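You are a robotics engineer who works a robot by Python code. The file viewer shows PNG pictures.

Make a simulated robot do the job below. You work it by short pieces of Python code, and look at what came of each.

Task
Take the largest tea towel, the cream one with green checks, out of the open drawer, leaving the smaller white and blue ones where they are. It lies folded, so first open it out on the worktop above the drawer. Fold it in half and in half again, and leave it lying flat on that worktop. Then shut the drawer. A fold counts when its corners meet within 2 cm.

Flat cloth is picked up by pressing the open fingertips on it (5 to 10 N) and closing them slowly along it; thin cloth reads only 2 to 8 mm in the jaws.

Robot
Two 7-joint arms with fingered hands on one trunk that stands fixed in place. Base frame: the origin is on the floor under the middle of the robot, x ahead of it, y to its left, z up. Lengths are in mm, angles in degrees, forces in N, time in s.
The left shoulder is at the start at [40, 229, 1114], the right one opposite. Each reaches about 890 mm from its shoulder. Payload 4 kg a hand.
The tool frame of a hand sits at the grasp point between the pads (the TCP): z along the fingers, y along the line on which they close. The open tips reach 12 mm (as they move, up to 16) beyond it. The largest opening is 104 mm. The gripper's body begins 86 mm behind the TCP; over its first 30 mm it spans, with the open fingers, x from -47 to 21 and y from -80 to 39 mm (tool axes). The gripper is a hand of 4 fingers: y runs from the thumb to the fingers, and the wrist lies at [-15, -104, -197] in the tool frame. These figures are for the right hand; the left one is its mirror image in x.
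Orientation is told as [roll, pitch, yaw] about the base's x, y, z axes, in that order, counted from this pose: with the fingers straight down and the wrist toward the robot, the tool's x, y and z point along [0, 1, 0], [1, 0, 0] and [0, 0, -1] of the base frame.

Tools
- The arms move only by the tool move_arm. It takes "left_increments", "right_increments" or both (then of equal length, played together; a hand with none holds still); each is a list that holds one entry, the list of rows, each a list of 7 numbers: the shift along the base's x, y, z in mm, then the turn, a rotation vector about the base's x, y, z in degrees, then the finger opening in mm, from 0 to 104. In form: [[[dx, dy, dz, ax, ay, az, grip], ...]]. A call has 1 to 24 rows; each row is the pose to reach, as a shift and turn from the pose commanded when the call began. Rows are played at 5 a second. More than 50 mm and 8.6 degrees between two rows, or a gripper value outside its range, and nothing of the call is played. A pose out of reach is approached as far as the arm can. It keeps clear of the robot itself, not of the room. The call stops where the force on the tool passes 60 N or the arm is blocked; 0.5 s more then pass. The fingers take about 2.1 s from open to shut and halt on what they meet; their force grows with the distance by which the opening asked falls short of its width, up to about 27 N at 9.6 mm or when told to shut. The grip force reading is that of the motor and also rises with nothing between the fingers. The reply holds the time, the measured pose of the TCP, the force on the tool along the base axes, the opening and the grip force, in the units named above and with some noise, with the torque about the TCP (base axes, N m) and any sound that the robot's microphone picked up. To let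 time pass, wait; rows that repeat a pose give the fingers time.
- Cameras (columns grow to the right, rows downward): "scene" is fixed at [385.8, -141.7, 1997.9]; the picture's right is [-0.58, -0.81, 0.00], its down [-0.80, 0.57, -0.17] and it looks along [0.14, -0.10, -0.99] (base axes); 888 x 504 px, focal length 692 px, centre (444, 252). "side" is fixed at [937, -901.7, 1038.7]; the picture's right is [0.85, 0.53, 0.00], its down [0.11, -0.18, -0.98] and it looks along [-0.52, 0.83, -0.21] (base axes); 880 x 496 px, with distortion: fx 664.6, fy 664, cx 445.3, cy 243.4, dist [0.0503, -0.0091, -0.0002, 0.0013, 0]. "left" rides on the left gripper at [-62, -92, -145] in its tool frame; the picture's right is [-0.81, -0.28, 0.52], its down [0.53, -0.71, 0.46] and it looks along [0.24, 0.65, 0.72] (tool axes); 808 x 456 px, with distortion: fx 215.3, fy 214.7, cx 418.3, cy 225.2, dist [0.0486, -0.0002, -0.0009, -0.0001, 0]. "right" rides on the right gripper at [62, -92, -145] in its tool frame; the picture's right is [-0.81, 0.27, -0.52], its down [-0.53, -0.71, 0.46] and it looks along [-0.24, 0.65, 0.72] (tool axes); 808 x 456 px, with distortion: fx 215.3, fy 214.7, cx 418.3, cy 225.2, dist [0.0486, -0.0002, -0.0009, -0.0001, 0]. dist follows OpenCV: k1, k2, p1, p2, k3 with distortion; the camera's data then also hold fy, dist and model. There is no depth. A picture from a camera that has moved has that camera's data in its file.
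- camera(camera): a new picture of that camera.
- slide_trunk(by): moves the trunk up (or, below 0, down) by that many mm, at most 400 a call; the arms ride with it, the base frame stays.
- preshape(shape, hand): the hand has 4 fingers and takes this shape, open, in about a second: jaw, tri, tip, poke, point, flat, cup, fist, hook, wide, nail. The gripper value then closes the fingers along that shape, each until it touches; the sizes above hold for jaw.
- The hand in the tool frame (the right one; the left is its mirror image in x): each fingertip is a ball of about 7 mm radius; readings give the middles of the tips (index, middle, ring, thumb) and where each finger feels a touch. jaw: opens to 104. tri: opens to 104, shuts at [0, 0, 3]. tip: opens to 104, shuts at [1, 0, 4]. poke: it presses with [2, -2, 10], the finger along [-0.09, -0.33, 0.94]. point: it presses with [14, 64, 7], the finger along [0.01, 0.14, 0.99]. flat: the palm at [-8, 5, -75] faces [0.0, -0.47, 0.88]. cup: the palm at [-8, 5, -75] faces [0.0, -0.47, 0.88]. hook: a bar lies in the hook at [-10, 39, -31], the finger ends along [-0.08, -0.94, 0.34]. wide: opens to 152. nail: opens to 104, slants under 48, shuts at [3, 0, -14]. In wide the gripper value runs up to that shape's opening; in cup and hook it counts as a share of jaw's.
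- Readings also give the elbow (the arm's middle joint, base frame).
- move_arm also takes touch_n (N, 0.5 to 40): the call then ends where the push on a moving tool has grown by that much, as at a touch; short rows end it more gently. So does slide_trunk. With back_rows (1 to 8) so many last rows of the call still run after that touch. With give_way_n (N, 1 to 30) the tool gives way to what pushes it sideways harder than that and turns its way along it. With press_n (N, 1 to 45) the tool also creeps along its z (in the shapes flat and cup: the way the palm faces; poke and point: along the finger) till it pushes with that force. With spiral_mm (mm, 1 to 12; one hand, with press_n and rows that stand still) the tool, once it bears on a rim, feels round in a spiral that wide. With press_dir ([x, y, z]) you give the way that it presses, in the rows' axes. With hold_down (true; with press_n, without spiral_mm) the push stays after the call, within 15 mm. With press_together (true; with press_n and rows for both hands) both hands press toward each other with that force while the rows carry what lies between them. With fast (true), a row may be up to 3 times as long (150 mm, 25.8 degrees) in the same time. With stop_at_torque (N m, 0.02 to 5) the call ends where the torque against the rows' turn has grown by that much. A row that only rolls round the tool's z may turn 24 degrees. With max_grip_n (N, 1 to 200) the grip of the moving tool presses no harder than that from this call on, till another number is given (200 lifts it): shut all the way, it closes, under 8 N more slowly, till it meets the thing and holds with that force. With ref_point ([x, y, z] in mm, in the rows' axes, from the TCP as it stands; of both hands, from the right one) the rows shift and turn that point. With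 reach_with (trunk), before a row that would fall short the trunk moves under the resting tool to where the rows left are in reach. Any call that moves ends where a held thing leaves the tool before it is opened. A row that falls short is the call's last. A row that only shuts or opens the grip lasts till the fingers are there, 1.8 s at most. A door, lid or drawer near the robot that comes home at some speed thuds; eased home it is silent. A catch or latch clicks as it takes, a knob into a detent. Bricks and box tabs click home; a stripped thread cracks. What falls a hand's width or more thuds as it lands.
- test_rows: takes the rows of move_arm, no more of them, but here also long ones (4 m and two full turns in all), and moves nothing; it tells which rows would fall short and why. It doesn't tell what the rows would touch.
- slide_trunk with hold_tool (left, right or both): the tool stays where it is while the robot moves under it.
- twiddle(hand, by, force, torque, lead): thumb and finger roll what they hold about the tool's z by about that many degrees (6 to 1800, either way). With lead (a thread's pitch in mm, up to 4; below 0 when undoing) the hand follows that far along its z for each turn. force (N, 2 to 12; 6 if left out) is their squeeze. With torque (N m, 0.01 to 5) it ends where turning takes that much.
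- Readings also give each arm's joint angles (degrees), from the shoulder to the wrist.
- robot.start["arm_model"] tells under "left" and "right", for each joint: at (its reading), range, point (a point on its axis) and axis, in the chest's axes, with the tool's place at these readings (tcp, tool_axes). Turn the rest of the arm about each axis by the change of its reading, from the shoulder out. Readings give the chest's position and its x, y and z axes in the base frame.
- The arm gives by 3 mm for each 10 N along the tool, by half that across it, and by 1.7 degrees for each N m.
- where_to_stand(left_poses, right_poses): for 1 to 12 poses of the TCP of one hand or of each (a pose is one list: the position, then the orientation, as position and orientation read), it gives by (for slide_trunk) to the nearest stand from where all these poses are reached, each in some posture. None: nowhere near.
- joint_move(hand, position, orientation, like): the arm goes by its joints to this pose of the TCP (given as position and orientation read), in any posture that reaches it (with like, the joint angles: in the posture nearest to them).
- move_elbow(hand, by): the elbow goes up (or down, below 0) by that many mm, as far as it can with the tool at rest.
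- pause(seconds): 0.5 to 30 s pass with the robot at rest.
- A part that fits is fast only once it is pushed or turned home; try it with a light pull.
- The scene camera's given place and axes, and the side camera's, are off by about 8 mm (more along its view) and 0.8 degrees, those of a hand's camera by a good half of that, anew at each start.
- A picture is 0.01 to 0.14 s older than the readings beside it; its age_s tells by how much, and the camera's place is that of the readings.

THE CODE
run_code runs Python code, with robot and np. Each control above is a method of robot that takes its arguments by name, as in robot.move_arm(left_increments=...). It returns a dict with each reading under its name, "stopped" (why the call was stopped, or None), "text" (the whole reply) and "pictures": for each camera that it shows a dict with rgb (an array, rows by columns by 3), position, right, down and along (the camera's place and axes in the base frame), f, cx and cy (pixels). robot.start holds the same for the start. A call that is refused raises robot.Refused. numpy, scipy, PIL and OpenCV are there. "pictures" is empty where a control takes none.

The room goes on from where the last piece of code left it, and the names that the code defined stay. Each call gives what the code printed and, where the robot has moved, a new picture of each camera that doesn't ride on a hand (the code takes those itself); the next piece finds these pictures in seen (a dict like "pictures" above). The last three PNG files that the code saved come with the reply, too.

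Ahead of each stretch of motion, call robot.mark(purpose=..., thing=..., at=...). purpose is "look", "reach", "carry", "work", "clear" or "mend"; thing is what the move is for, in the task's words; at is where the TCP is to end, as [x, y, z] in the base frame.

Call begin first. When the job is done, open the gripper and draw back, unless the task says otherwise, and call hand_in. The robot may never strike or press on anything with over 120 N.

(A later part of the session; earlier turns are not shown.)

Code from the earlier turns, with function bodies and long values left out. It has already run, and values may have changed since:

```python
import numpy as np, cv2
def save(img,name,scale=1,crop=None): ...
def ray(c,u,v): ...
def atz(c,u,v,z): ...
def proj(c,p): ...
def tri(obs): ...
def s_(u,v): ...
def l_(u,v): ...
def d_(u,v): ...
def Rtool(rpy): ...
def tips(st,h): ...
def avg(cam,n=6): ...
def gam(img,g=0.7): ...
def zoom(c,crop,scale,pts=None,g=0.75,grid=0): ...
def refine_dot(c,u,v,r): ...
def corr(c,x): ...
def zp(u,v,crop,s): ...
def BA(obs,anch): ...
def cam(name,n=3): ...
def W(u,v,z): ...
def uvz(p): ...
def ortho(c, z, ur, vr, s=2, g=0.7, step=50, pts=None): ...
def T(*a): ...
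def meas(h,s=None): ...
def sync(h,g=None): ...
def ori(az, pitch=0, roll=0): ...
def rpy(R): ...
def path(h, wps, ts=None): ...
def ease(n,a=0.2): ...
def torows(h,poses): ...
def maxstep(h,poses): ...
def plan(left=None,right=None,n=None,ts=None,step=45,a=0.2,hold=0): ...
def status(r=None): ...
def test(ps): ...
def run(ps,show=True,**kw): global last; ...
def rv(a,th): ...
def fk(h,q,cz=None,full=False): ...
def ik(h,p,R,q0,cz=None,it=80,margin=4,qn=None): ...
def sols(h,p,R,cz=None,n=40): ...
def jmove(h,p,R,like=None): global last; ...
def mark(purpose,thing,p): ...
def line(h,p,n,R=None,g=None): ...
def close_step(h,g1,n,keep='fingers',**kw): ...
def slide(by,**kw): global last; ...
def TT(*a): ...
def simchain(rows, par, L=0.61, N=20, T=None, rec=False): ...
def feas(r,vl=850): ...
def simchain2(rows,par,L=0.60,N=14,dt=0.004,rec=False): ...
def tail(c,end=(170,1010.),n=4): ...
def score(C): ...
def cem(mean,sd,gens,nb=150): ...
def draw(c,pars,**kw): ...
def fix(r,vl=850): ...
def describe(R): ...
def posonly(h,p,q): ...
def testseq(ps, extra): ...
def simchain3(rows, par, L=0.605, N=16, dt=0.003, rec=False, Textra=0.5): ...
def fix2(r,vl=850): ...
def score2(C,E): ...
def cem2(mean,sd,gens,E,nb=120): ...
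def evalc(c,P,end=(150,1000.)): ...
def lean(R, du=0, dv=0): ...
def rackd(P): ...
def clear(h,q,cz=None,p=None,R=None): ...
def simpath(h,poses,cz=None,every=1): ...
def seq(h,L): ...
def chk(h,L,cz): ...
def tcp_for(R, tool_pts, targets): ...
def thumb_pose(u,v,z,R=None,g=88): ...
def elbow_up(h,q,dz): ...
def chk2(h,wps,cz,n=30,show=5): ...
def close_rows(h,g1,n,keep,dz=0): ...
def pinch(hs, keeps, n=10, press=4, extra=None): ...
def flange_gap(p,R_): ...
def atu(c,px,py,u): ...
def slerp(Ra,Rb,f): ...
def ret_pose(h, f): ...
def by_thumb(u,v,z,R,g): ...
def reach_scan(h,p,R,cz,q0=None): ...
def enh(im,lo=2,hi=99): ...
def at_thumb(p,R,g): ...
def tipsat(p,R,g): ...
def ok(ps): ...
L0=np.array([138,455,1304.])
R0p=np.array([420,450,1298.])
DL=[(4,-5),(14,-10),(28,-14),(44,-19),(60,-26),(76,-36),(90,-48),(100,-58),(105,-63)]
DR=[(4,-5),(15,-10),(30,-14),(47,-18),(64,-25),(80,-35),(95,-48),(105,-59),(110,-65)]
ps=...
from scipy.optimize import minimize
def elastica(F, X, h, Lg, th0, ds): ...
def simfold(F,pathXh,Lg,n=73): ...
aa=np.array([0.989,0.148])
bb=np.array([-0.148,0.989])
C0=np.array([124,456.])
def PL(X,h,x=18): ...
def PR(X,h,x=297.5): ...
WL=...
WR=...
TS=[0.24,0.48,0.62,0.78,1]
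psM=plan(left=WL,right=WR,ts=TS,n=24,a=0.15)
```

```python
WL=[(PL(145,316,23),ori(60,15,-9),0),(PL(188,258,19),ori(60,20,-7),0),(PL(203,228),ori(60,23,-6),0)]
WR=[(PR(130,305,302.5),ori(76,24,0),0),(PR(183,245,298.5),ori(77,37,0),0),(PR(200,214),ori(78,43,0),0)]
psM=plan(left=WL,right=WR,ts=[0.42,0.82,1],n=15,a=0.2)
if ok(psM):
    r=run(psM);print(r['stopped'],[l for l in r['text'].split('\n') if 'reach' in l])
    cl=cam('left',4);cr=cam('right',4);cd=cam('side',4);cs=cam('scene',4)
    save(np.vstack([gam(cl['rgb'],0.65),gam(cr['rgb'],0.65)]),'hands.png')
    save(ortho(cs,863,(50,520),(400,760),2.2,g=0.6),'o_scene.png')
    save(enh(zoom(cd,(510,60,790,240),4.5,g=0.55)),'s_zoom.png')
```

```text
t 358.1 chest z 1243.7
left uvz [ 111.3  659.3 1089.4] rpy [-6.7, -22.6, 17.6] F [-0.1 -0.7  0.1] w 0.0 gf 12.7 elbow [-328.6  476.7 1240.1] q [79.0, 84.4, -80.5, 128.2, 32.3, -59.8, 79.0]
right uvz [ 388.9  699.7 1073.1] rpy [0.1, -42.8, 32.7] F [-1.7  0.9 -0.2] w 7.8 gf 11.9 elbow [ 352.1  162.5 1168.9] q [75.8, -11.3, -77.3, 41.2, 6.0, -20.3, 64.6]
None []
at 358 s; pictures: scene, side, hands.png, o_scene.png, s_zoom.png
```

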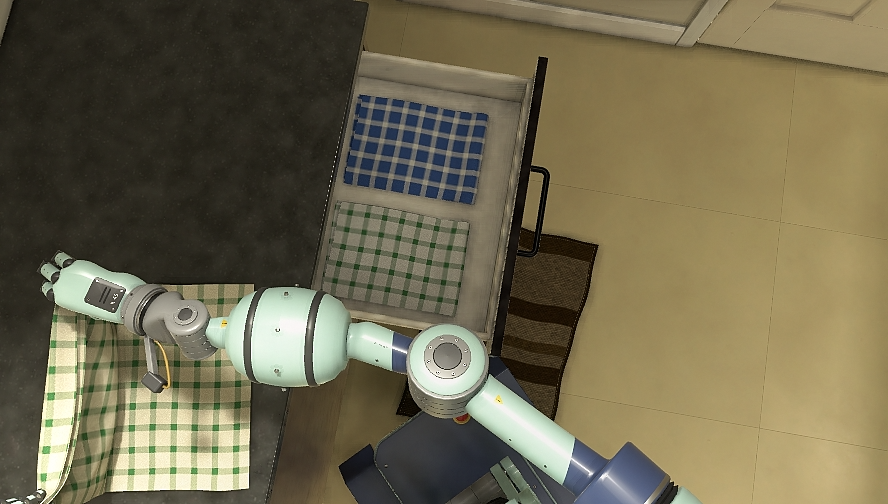

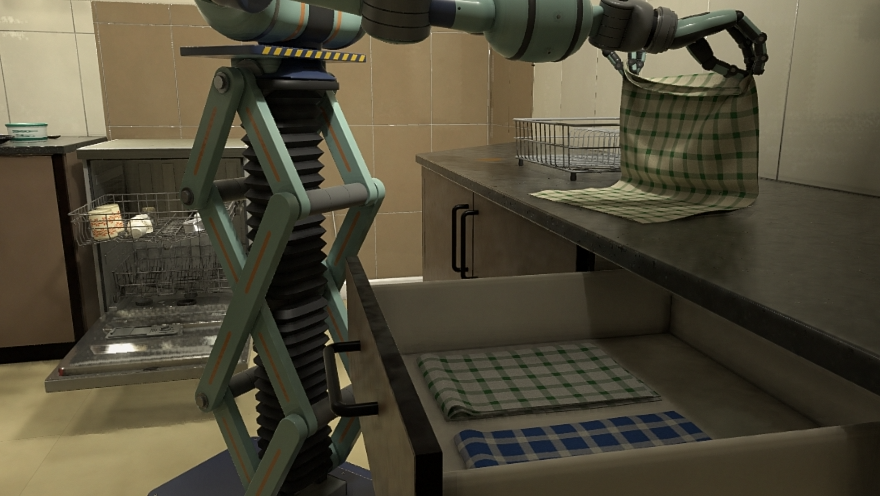

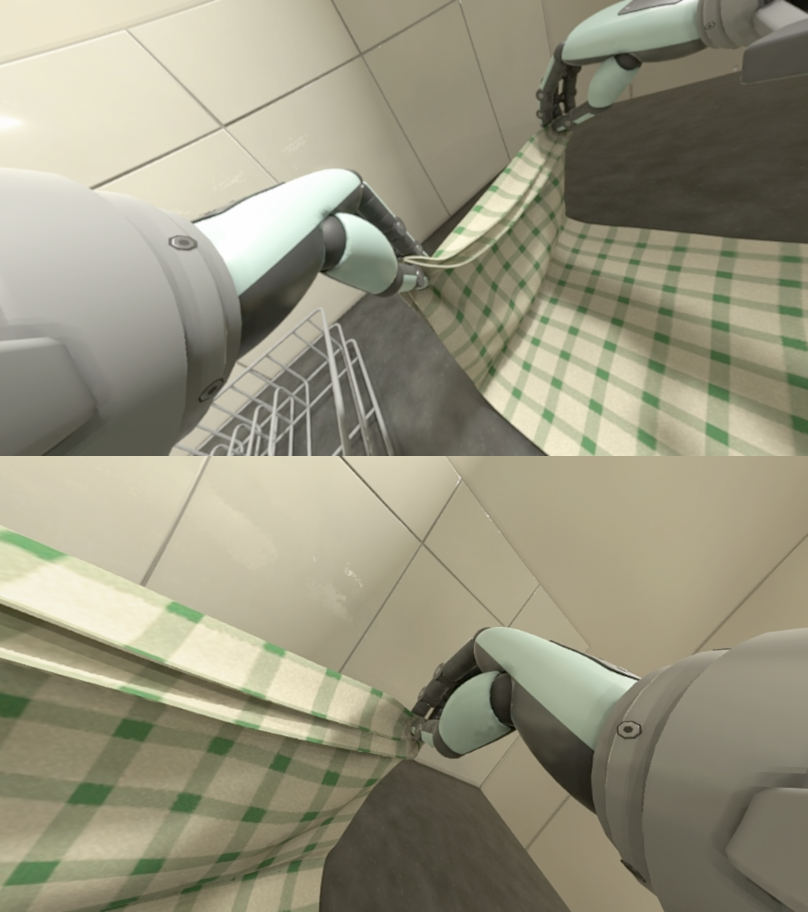

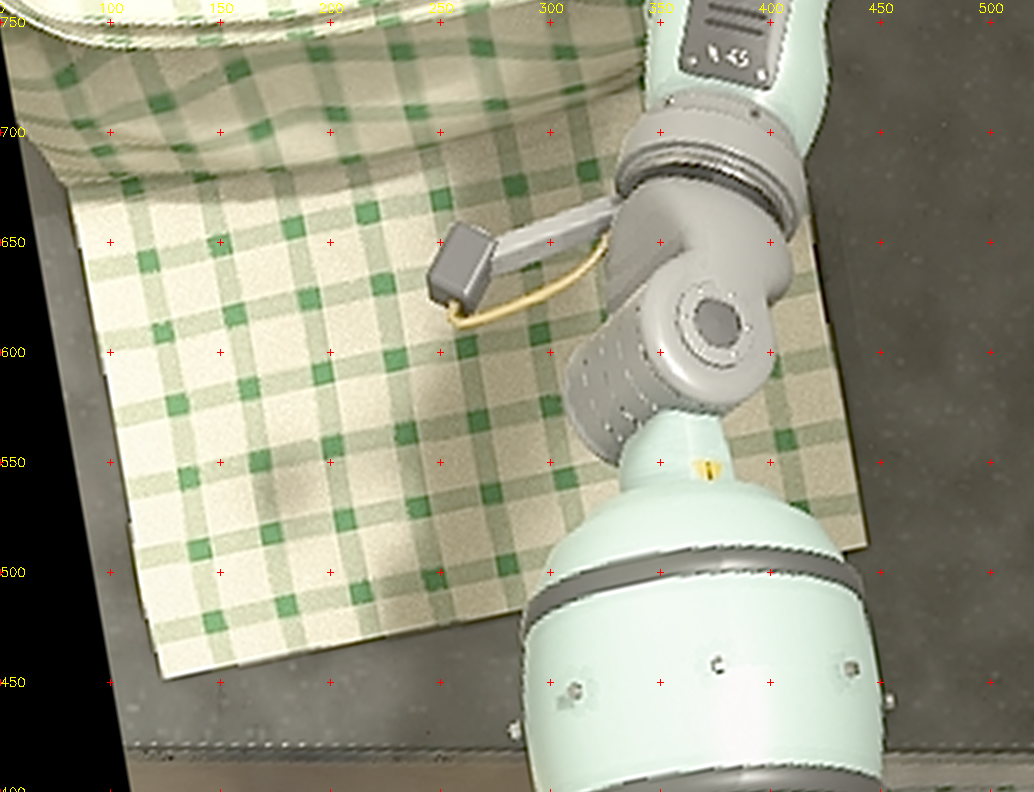

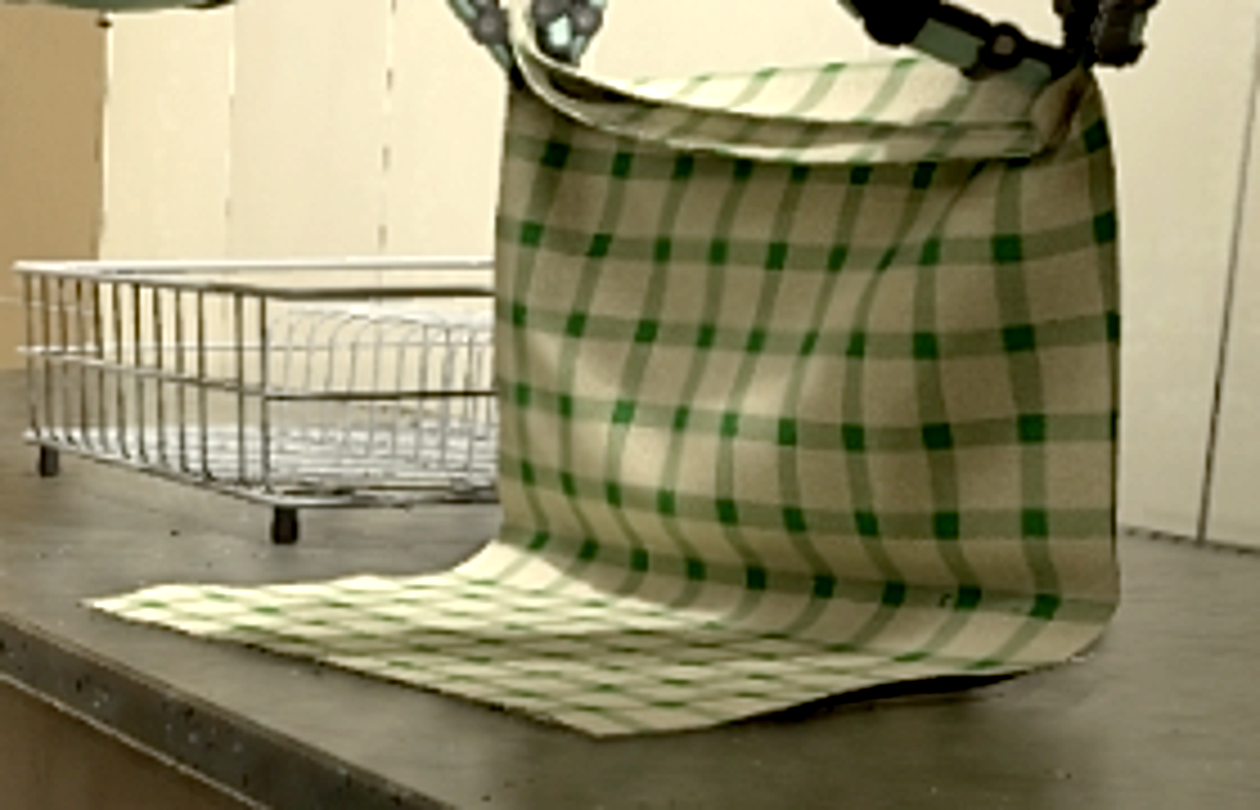

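```python
cs=cam('scene',10);cd=cam('side',10)
save(ortho(cs,863,(80,220),(430,600),6,g=1.1,step=20),'so.png')
save(enh(zoom(cd,(520,175,660,230),10,g=0.7)),'s_zoom.png')
save(ortho(cs,863,(380,480),(480,680),5,g=0.8,step=20),'so2.png')
```

```text
at 358 s; pictures: so.png, s_zoom.png, so2.png
```

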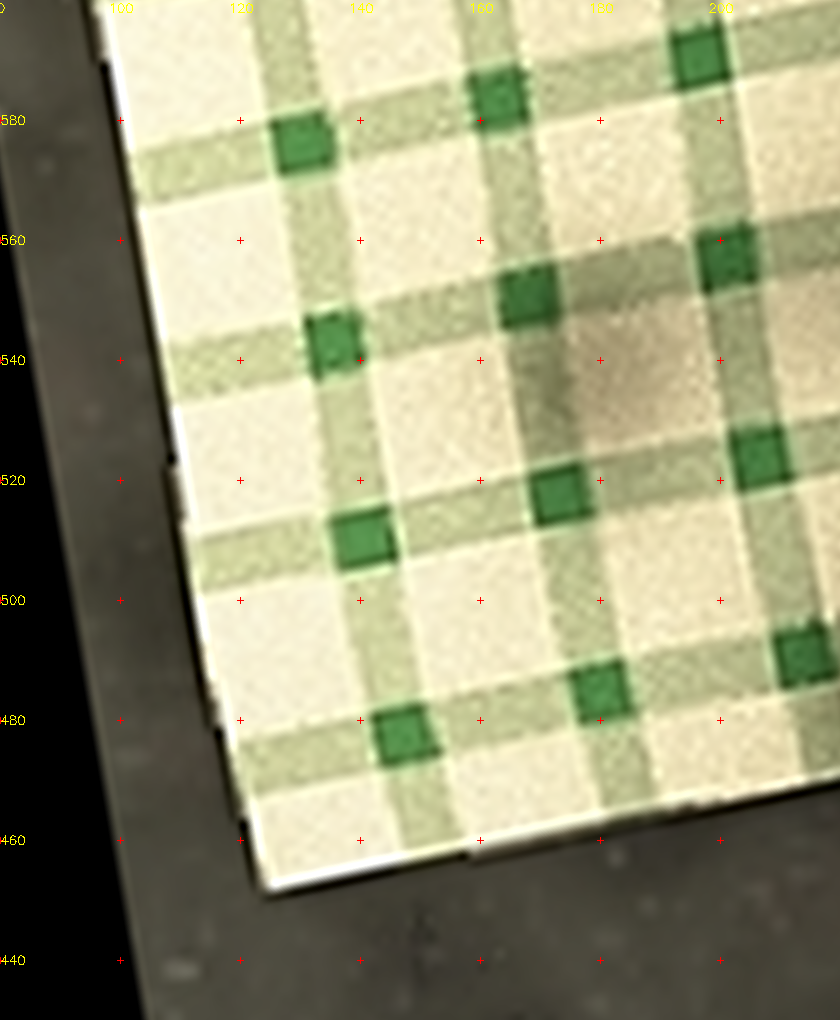

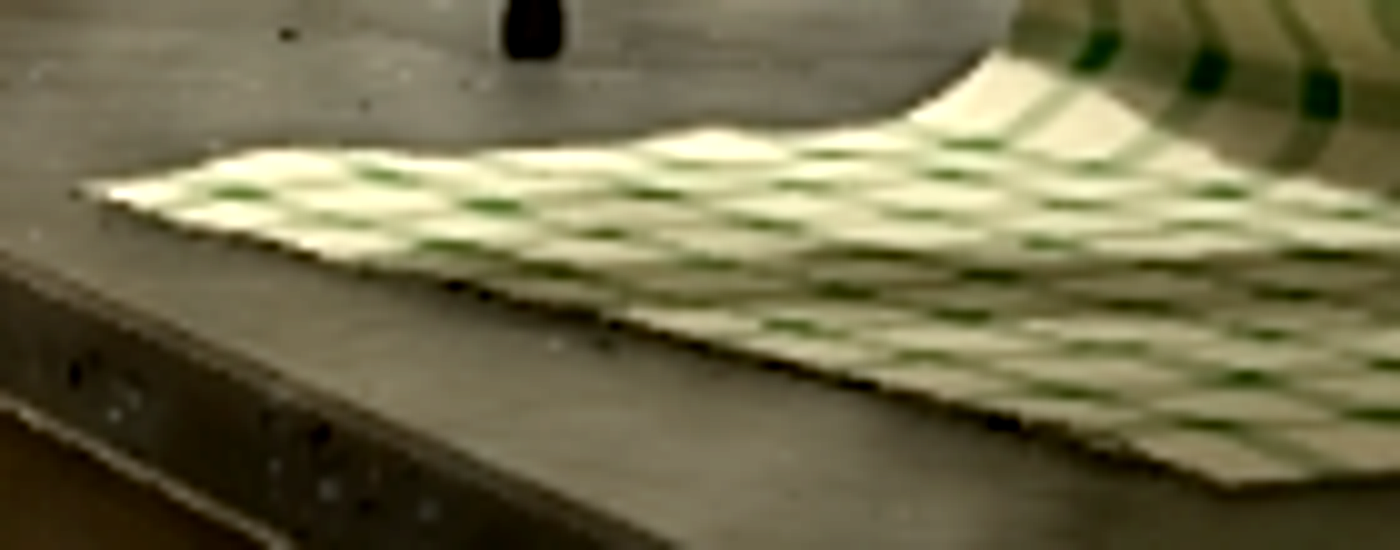

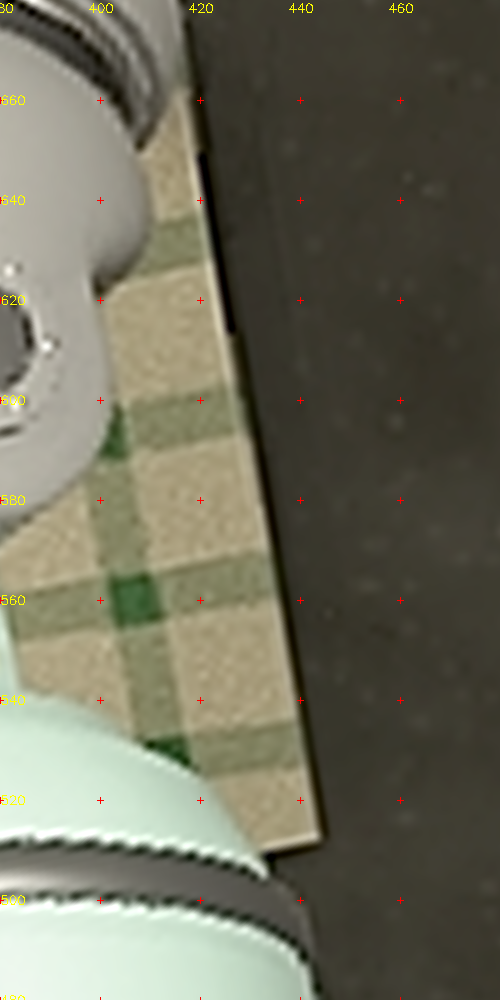

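```python
aa=np.array([0.983,0.184]);bb=np.array([-0.184,0.983]);C0=np.array([123.5,451.])
def PL(X,h,x=20): return (*(C0+x*aa+X*bb),861+h)
def PR(X,h,x=299.5): return (*(C0+x*aa+X*bb),861+h)
WL=[(PL(192,196,24),ori(60,25,-5),0),(PL(155,154,21),ori(58,29,-4),0),(PL(105,104),ori(54,36,-3),0)]
WR=[(PR(187,178,304),ori(80,40,0),0),(PR(155,139,301),ori(84,33,0),0),(PR(108,91),ori(89,22,0),0)]
psM=plan(left=WL,right=WR,ts=[0.24,0.58,1],n=12,a=0.2)
if ok(psM):
    r=run(psM);print(r['stopped'],[l for l in r['text'].split('\n') if 'reach' in l])
    cl=cam('left',4);cr=cam('right',4);cd=cam('side',4);cs=cam('scene',4)
    save(np.vstack([gam(cl['rgb'],0.65),gam(cr['rgb'],0.65)]),'hands.png')
    save(ortho(cs,866,(50,520),(400,780),2.2,g=0.6),'o_scene.png')
    save(enh(zoom(cd,(510,100,790,240),5,g=0.55)),'s_zoom.png')
```

```text
t 361.3 chest z 1243.5
left uvz [123.9 557.2 964.3] rpy [-3.8, -36.0, 11.5] F [ 1.  -0.3  0.4] w 0.0 gf 12.0 elbow [-303.1  484.2 1178.5] q [54.8, 76.8, -93.4, 138.1, -23.1, -71.9, 107.3]
right uvz [399.3 614.6 949.3] rpy [0.5, -21.3, 44.5] F [-0.7 -1.1  0.6] w 7.8 gf 12.0 elbow [ 403.6  127.  1182.1] q [80.8, -0.1, -101.5, 51.0, 68.6, -17.7, 24.2]
None []
at 361 s; pictures: scene, side, hands.png, o_scene.png, s_zoom.png
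```

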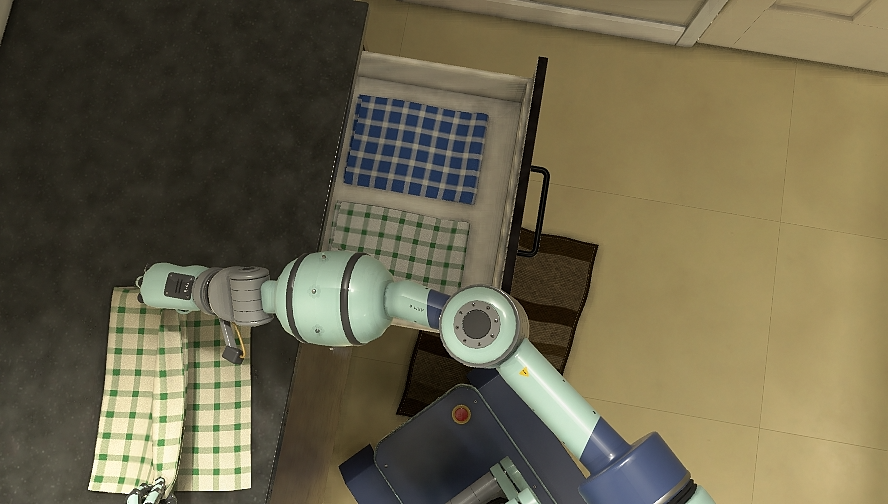

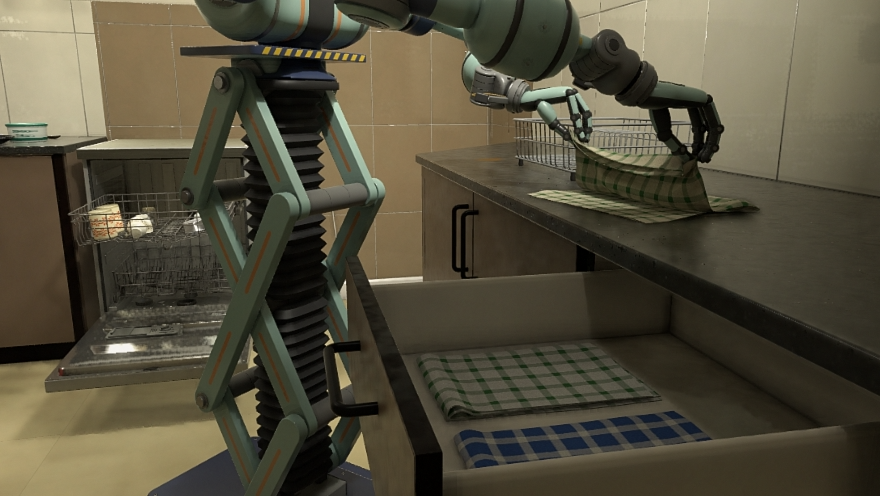

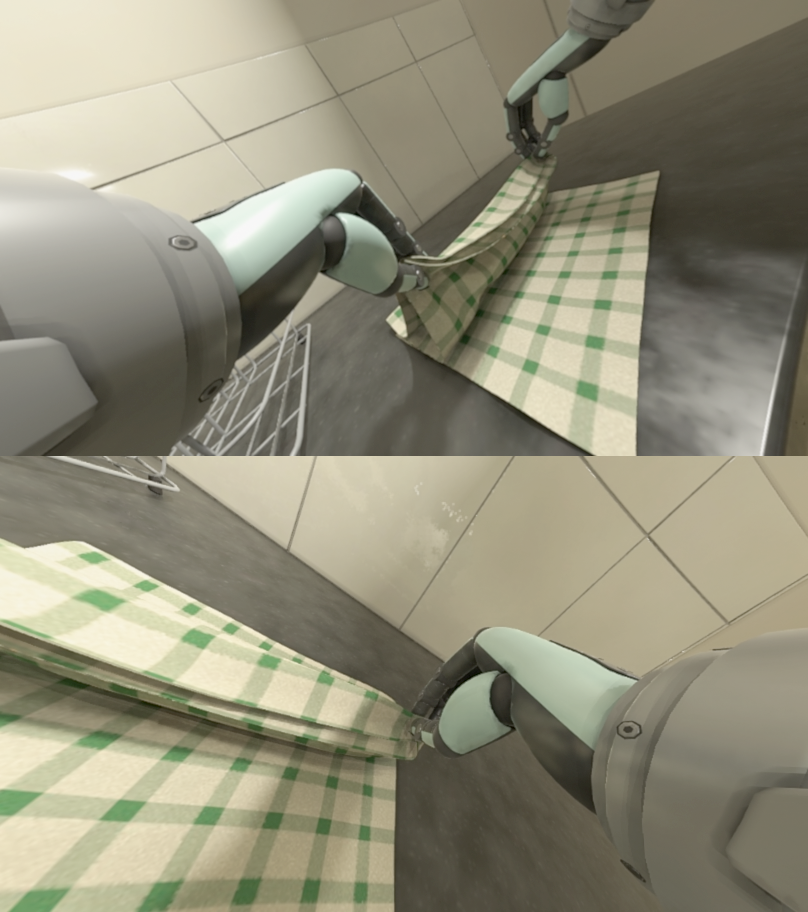

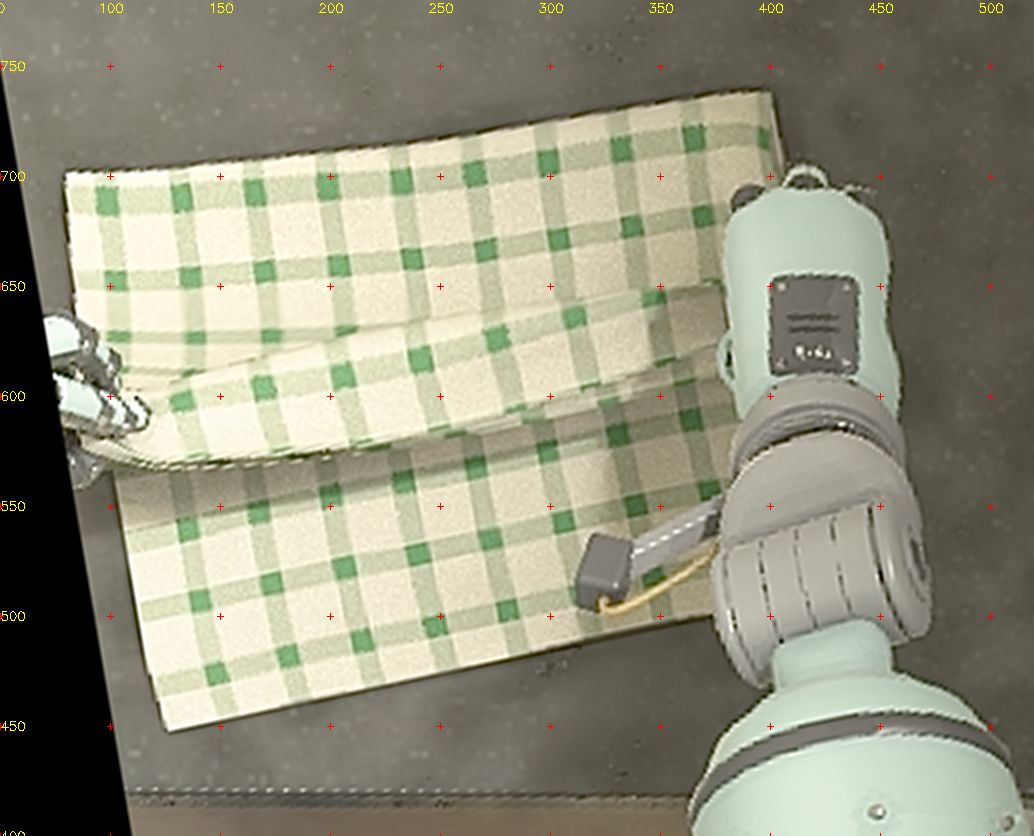

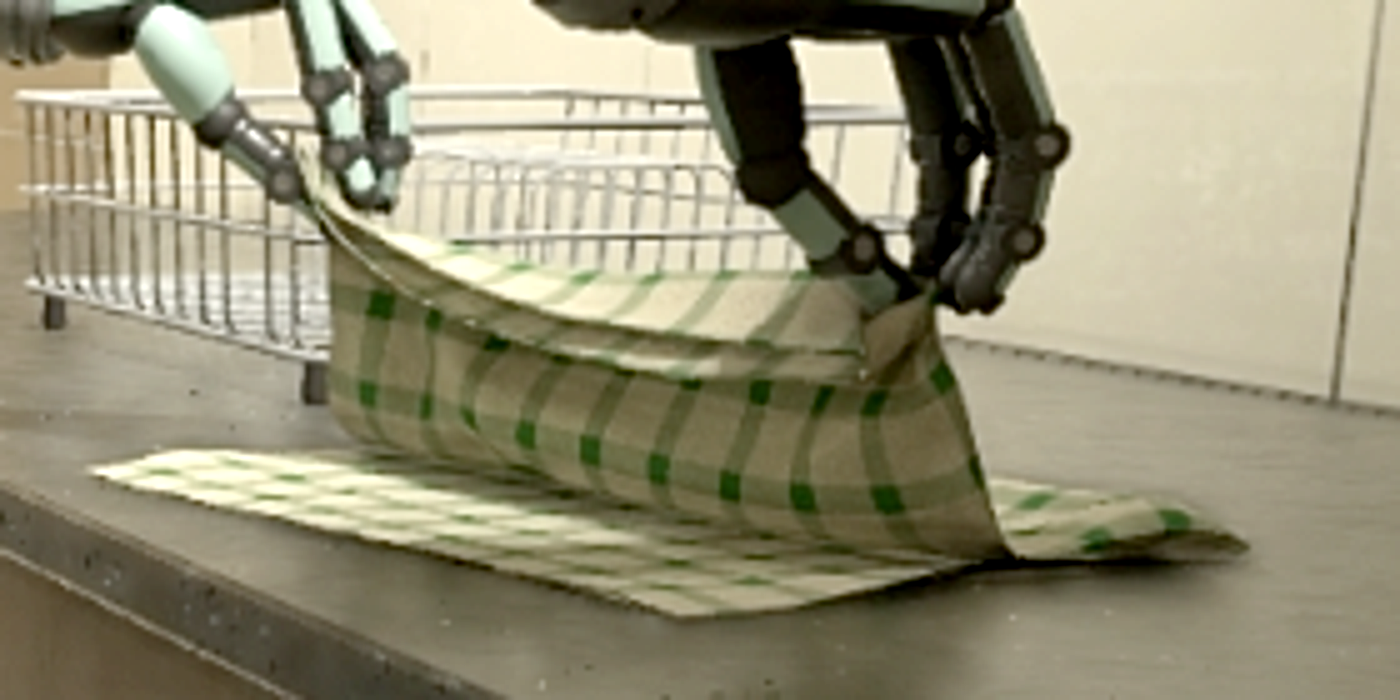

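```python
cl=cam('left',10);cs=cam('scene',8);cr=cam('right',6)
save(enh(zoom(cl,(370,250,660,456),4.4,g=0.65)),'lz.png')
save(ortho(cs,866,(50,220),(420,730),3.4,g=1.1,step=20),'so.png')
save(enh(zoom(cr,(0,60,260,220),4.5,g=1.2)),'rz.png')
```

```text
at 361 s; pictures: lz.png, so.png, rz.png
```

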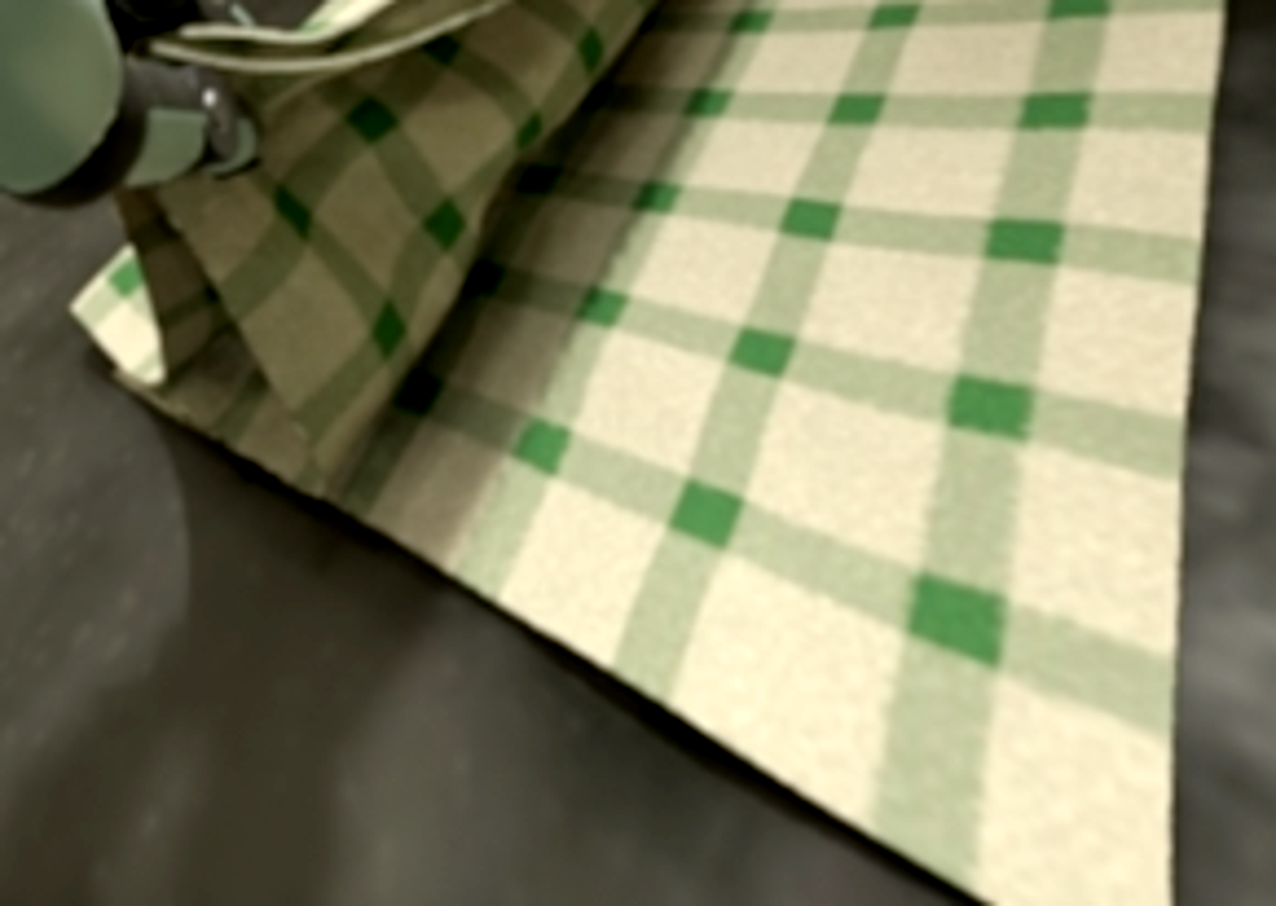

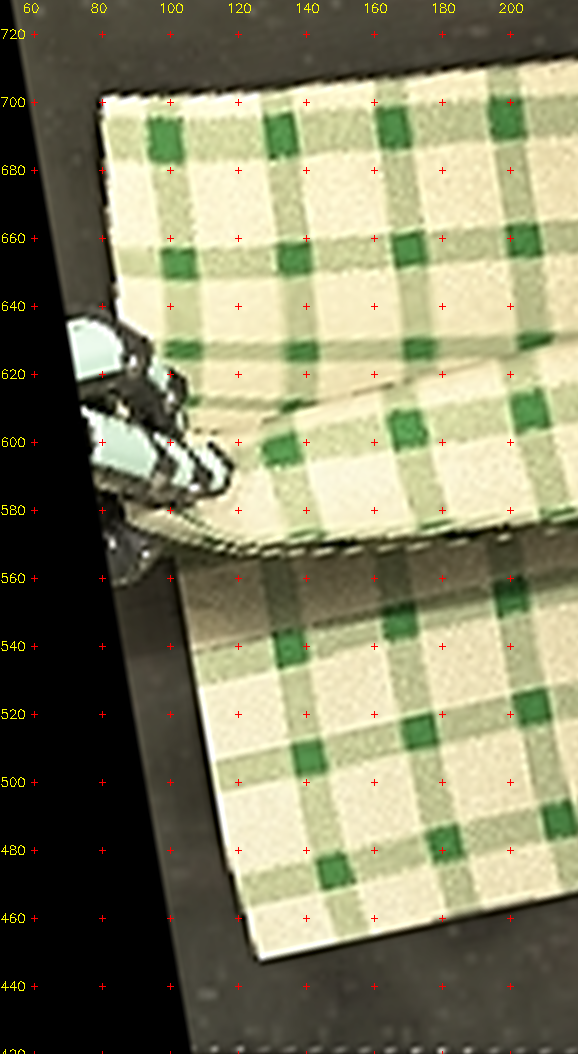

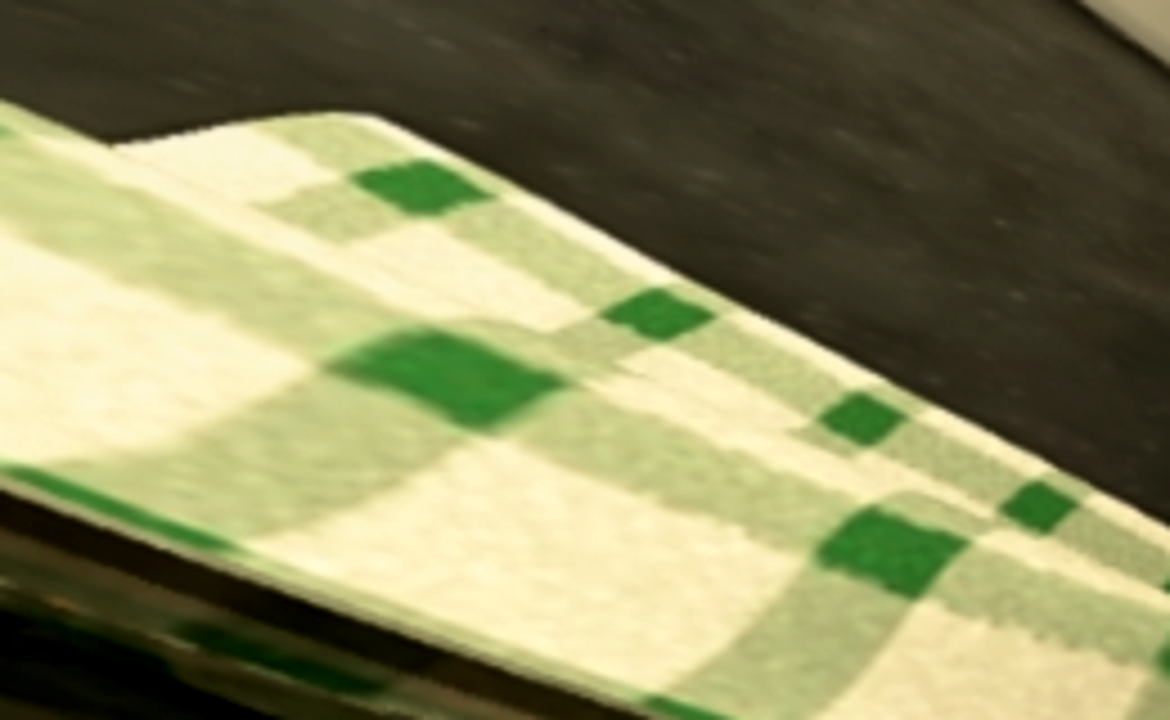

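```python
def sp(u,v,z=866): return tuple(np.ravel(proj(cs,W(u,v,z)[None])))
CL=((370,250),4.4);CR=((0,60),4.5)
print('T s199 x21',TT((cl,*zp(126,276,*CL)),(cs,*sp(98.7,689))),TT((cr,*zp(422,187,*CR)),(cs,*sp(98.7,689))))
print('T s199 x54',TT((cr,*zp(657,314,*CR)),(cs,*sp(132.5,690))))
print('T s199 x88',TT((cr,*zp(862,418,*CR)),(cs,*sp(165.5,692.5))))
print('T nose corner',TT((cl,*zp(70,305,*CL)),(cs,*sp(79.5,701.5))))
for nm,p in (('edge pt',(112,372)),('edge pt2',(215,440)),('edge pt3',(325,500)),('stripe4 edge',(355,512)),('stripe3 edge',(470,590)),('stripe2 edge',(640,685))):
    q=uvz(atz(cl,*zp(*p,*CL),864));print(nm,q.round(0),'X',round((q[:2]-[125,448])@bb),'x',round((q[:2]-[125,448])@aa))
```

```text
T s199 x21 (array([101.2, 684.6, 875.5]), [0.3, 0.3]) (array([102. , 684.7, 877.4]), [0.9, 0.9])
T s199 x54 (array([135.2, 686.3, 876. ]), [0.9, 0.9])
T s199 x88 (array([167.9, 689.1, 875.2]), [1.1, 1.1])
T nose corner (array([ 82.6, 696.8, 875.6]), [0.6, 0.6])
edge pt [ 81. 669. 864.] X 225 x -3
edge pt2 [ 90. 613. 864.] X 168 x -4
edge pt3 [ 99. 573. 864.] X 128 x -3
stripe4 edge [101. 564. 864.] X 119 x -2
stripe3 edge [106. 534. 864.] X 88 x -3
stripe2 edge [113. 502. 864.] X 56 x -2
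at 361 s; pictures: none, as the robot has not moved
```

```python
WL=[((150,570,1080),ori(60,20,-3),0),((177,545,1190),ori(60,13,-6),0),((199,452,1298),ori(60,10,-10),0),((205,380,1312),ori(59,9,-10),0)]
WR=[((426,613,1066),ori(84,20,0),0),((455,570,1177),ori(78,12,0),0),((478.5,447,1288),ori(72,3,0),0),((483,352,1303),ori(68,2,0),0)]
psU=plan(left=WL,right=WR,ts=[0.24,0.48,0.79,1],n=24,a=0.2)
print(ok(psU),[round(np.linalg.norm(a_[0]-b_[0])) for a_,b_ in zip(psU['left'],psU['right'])])
print(maxstep('left',psU['left']),maxstep('right',psU['right']))
simpath('left',psU['left']+seq('left',[((205,380,1285),ori(59,9,-10),0),((205,385,1260),ori(59,9,-10),0),((205,450,1260),ori(59,9,-10),0)]),1244,3);simpath('right',psU['right'],1244,6)
save(enh(zoom(cl,(378,295,438,360),16,g=0.45),1,90),'lz.png')
```

```text
True [280, 279, 279, 279, 279, 279, 280, 280, 280, 280, 280, 279, 279, 280, 280, 280, 280, 280, 280, 279, 280, 280, 280, 280]
(np.float64(25.714184891328404), np.float64(3.428197136772484)) (np.float64(29.278565374025362), np.float64(2.0418859803664167))
0 [126. 560. 973.] 0.0 [ 57.  77. -92. 139. -18. -71. 105.] ('bulb', 127) ('h5', 117) {'elbow': 181, 'fore1': 166, 'bulb': 127, 'wrist': 170} [-303.  487. 1186.]
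3 [ 136.  567. 1018.] 3.7 [ 68.  77. -88. 140.   5. -72.  95.] ('h5', 148) ('h5', 161) {'elbow': 194, 'fore1': 190, 'bulb': 154, 'wrist': 197} [-294.  495. 1206.]
6 [ 152.  570. 1087.] 0.0 [ 82.  73. -81. 138.  34. -81.  85.] ('h5', 189) ('h5', 228) {'elbow': 210, 'fore1': 231, 'bulb': 206, 'wrist': 265} [-266.  510. 1230.]
9 [ 169.  557. 1156.] 0.0 [ 91.  68. -74. 134.  51. -88.  80.] ('elbow', 229) ('h5', 296) {'elbow': 229, 'fore1': 273, 'bulb': 262, 'wrist': 336} [-238.  521. 1255.]
12 [ 183.  531. 1219.] 0.0 [ 99.  61. -69. 129.  63. -96.  80.] ('elbow', 254) ('h5', 356) {'elbow': 254, 'fore1': 315, 'bulb': 317, 'wrist': 406} [-204.  528. 1283.]
15 [ 194.  484. 1277.] 0.0 [ 106.   54.  -65.  127.   72. -104.   84.] ('elbow', 289) ('elbow', 403) {'elbow': 289, 'fore1': 364, 'bulb': 377, 'wrist': 478} [-163.  528. 1319.]
18 [ 201.  435. 1303.] 0.0 [ 110.   47.  -63.  127.   78. -110.   91.] ('elbow', 317) ('elbow', 430) {'elbow': 317, 'fore1': 398, 'bulb': 417, 'wrist': 523} [-130.  522. 1346.]
21 [ 204.  394. 1311.] 0.1 [ 115.   42.  -65.  128.   83. -111.   98.] ('elbow', 345) ('h5', 446) {'elbow': 345, 'fore1': 426, 'bulb': 445, 'wrist': 550} [-110.  512. 1373.]
24 [ 205.  380. 1285.] 0.0 [ 115.   42.  -67.  132.   82. -110.  103.] ('elbow', 342) ('elbow', 454) {'elbow': 342, 'fore1': 418, 'bulb': 433, 'wrist': 536} [-106.  513. 1370.]
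26 [ 205.  450. 1260.] 0.1 [ 108.   51.  -69.  130.   74. -103.   91.] ('elbow', 299) ('h5', 395) {'elbow': 299, 'fore1': 370, 'bulb': 380, 'wrist': 479} [-151.  527. 1329.]
0 [400. 612. 960.] 0.0 [  82.    1. -101.   53.   65.  -19.   28.] ('cam', 374) ('h5', 103) {'elbow': 634, 'fore1': 586, 'bulb': 474, 'wrist': 437} [ 415.  124. 1189.]
6 [ 428.  613. 1073.] 0.0 [ 92.   2. -97.  55.  75. -32.  26.] ('cam', 424) ('h5', 216) {'elbow': 664, 'fore1': 624, 'bulb': 518, 'wrist': 489} [ 424.  122. 1255.]
12 [ 462.  549. 1207.] 0.0 [106.   8. -93.  58.  87. -54.  23.] ('cam', 535) ('h5', 348) {'elbow': 729, 'fore1': 704, 'bulb': 613, 'wrist': 600} [ 437.   90. 1340.]
18 [ 480.  424. 1294.] 0.0 [118.  22. -91.  74.  94. -71.  29.] ('cam', 645) ('h5', 433) {'elbow': 834, 'fore1': 813, 'bulb': 724, 'wrist': 710} [ 470.    1. 1397.]
23 [ 483.  352. 1303.] 0.1 [121.  33. -91.  88.  94. -74.  35.] ('cam', 680) (None, None) {'elbow': 892, 'fore1': 865, 'bulb': 768, 'wrist': 745} [ 490.  -63. 1403.]
at 361 s; pictures: scene, side, lz.png
```

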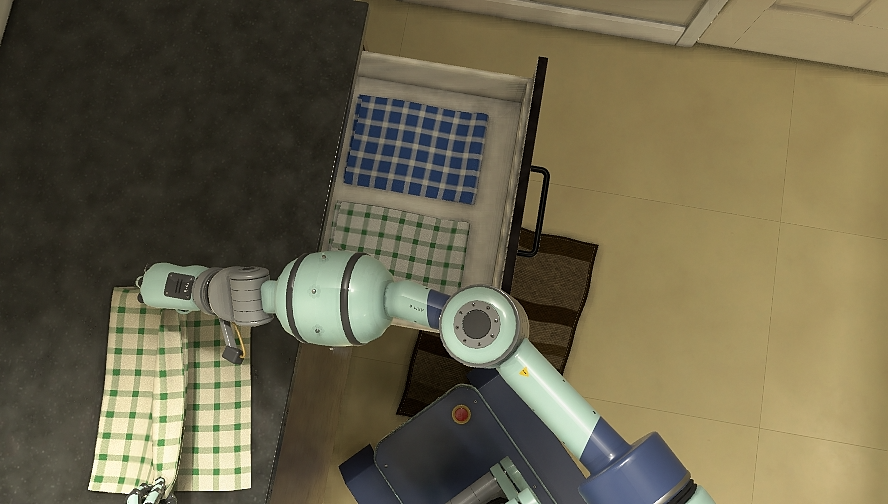

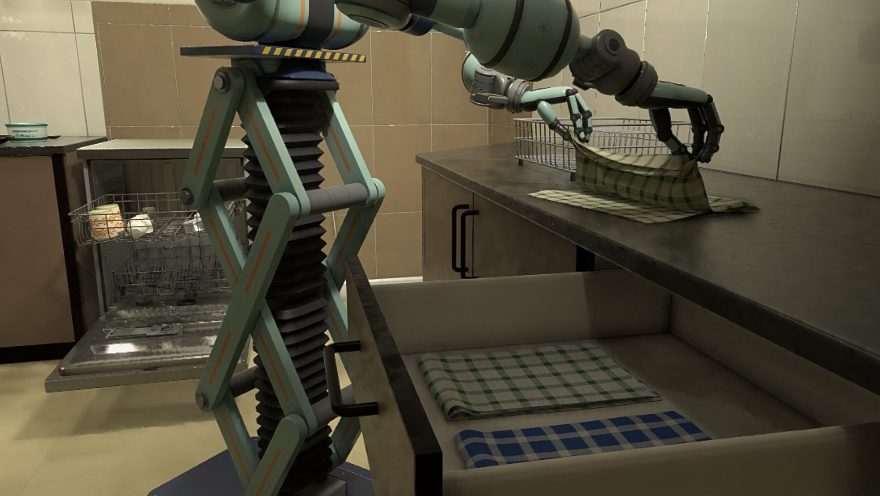

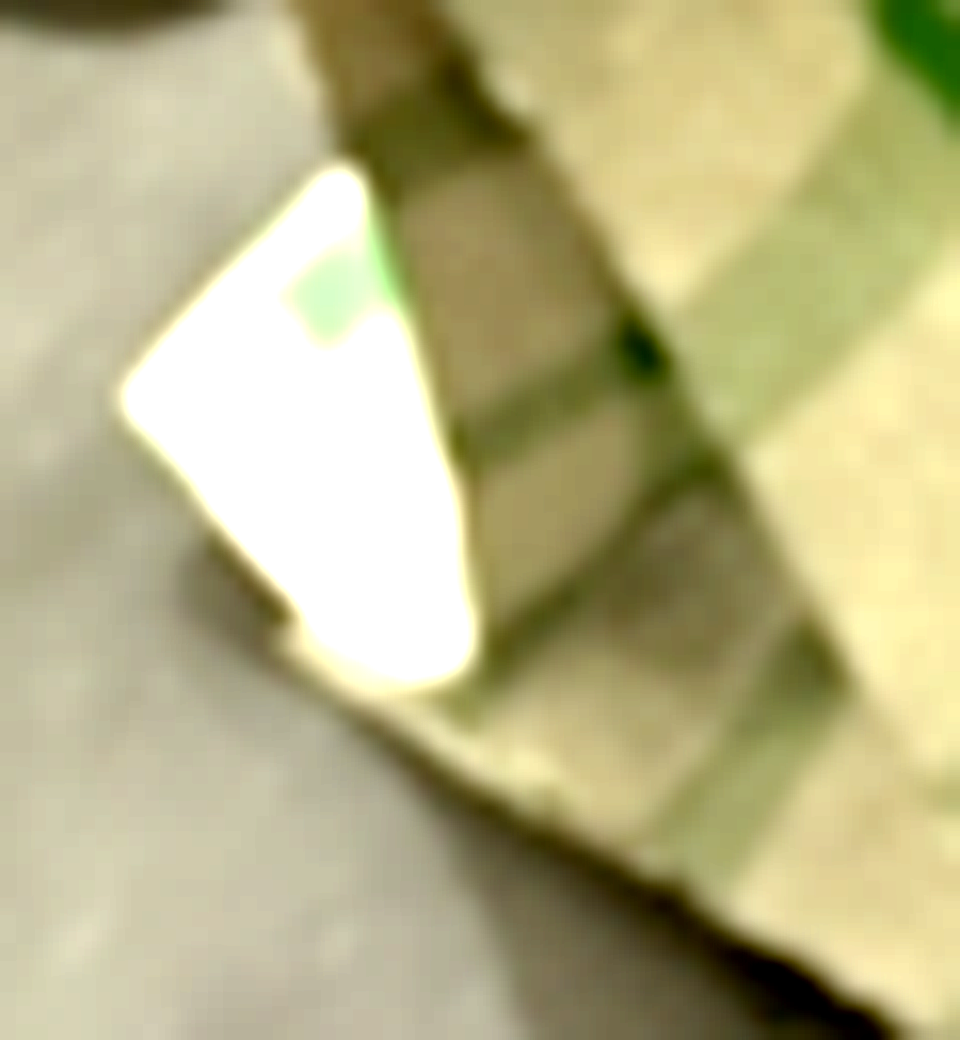

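```python
mark('mend','cream towel: the hidden layer lags at the bottom corner',(483,352,1303))
r=run(psU);print(r['stopped'],[l for l in r['text'].split('\n') if 'reach' in l])
cl=cam('left',4);cr=cam('right',4);cd=cam('side',4);cs=cam('scene',4)
save(np.vstack([gam(cl['rgb'],0.65),gam(cr['rgb'],0.65)]),'hands.png')
save(enh(zoom(cd,(440,60,660,260),5,g=0.55)),'s_zoom.png')
```

```text
t 366.5 chest z 1243.7
left uvz [ 204.4  379.9 1312.2] rpy [-10.2, -9.2, 16.1] F [-0.4 -0.7  0. ] w 0.0 gf 11.5 elbow [-133.7  495.7 1412.7] q [126.3, 43.2, -75.8, 130.0, 87.3, -103.7, 102.7]
right uvz [ 483.4  352.9 1300.2] rpy [-0.1, -2.0, 22.9] F [-0.6 -0.7  0.4] w 7.8 gf 12.2 elbow [ 494.8  -58.9 1389. ] q [118.0, 33.2, -86.3, 89.6, 90.1, -76.7, 36.9]
None []
at 367 s; pictures: scene, side, hands.png, s_zoom.png
```

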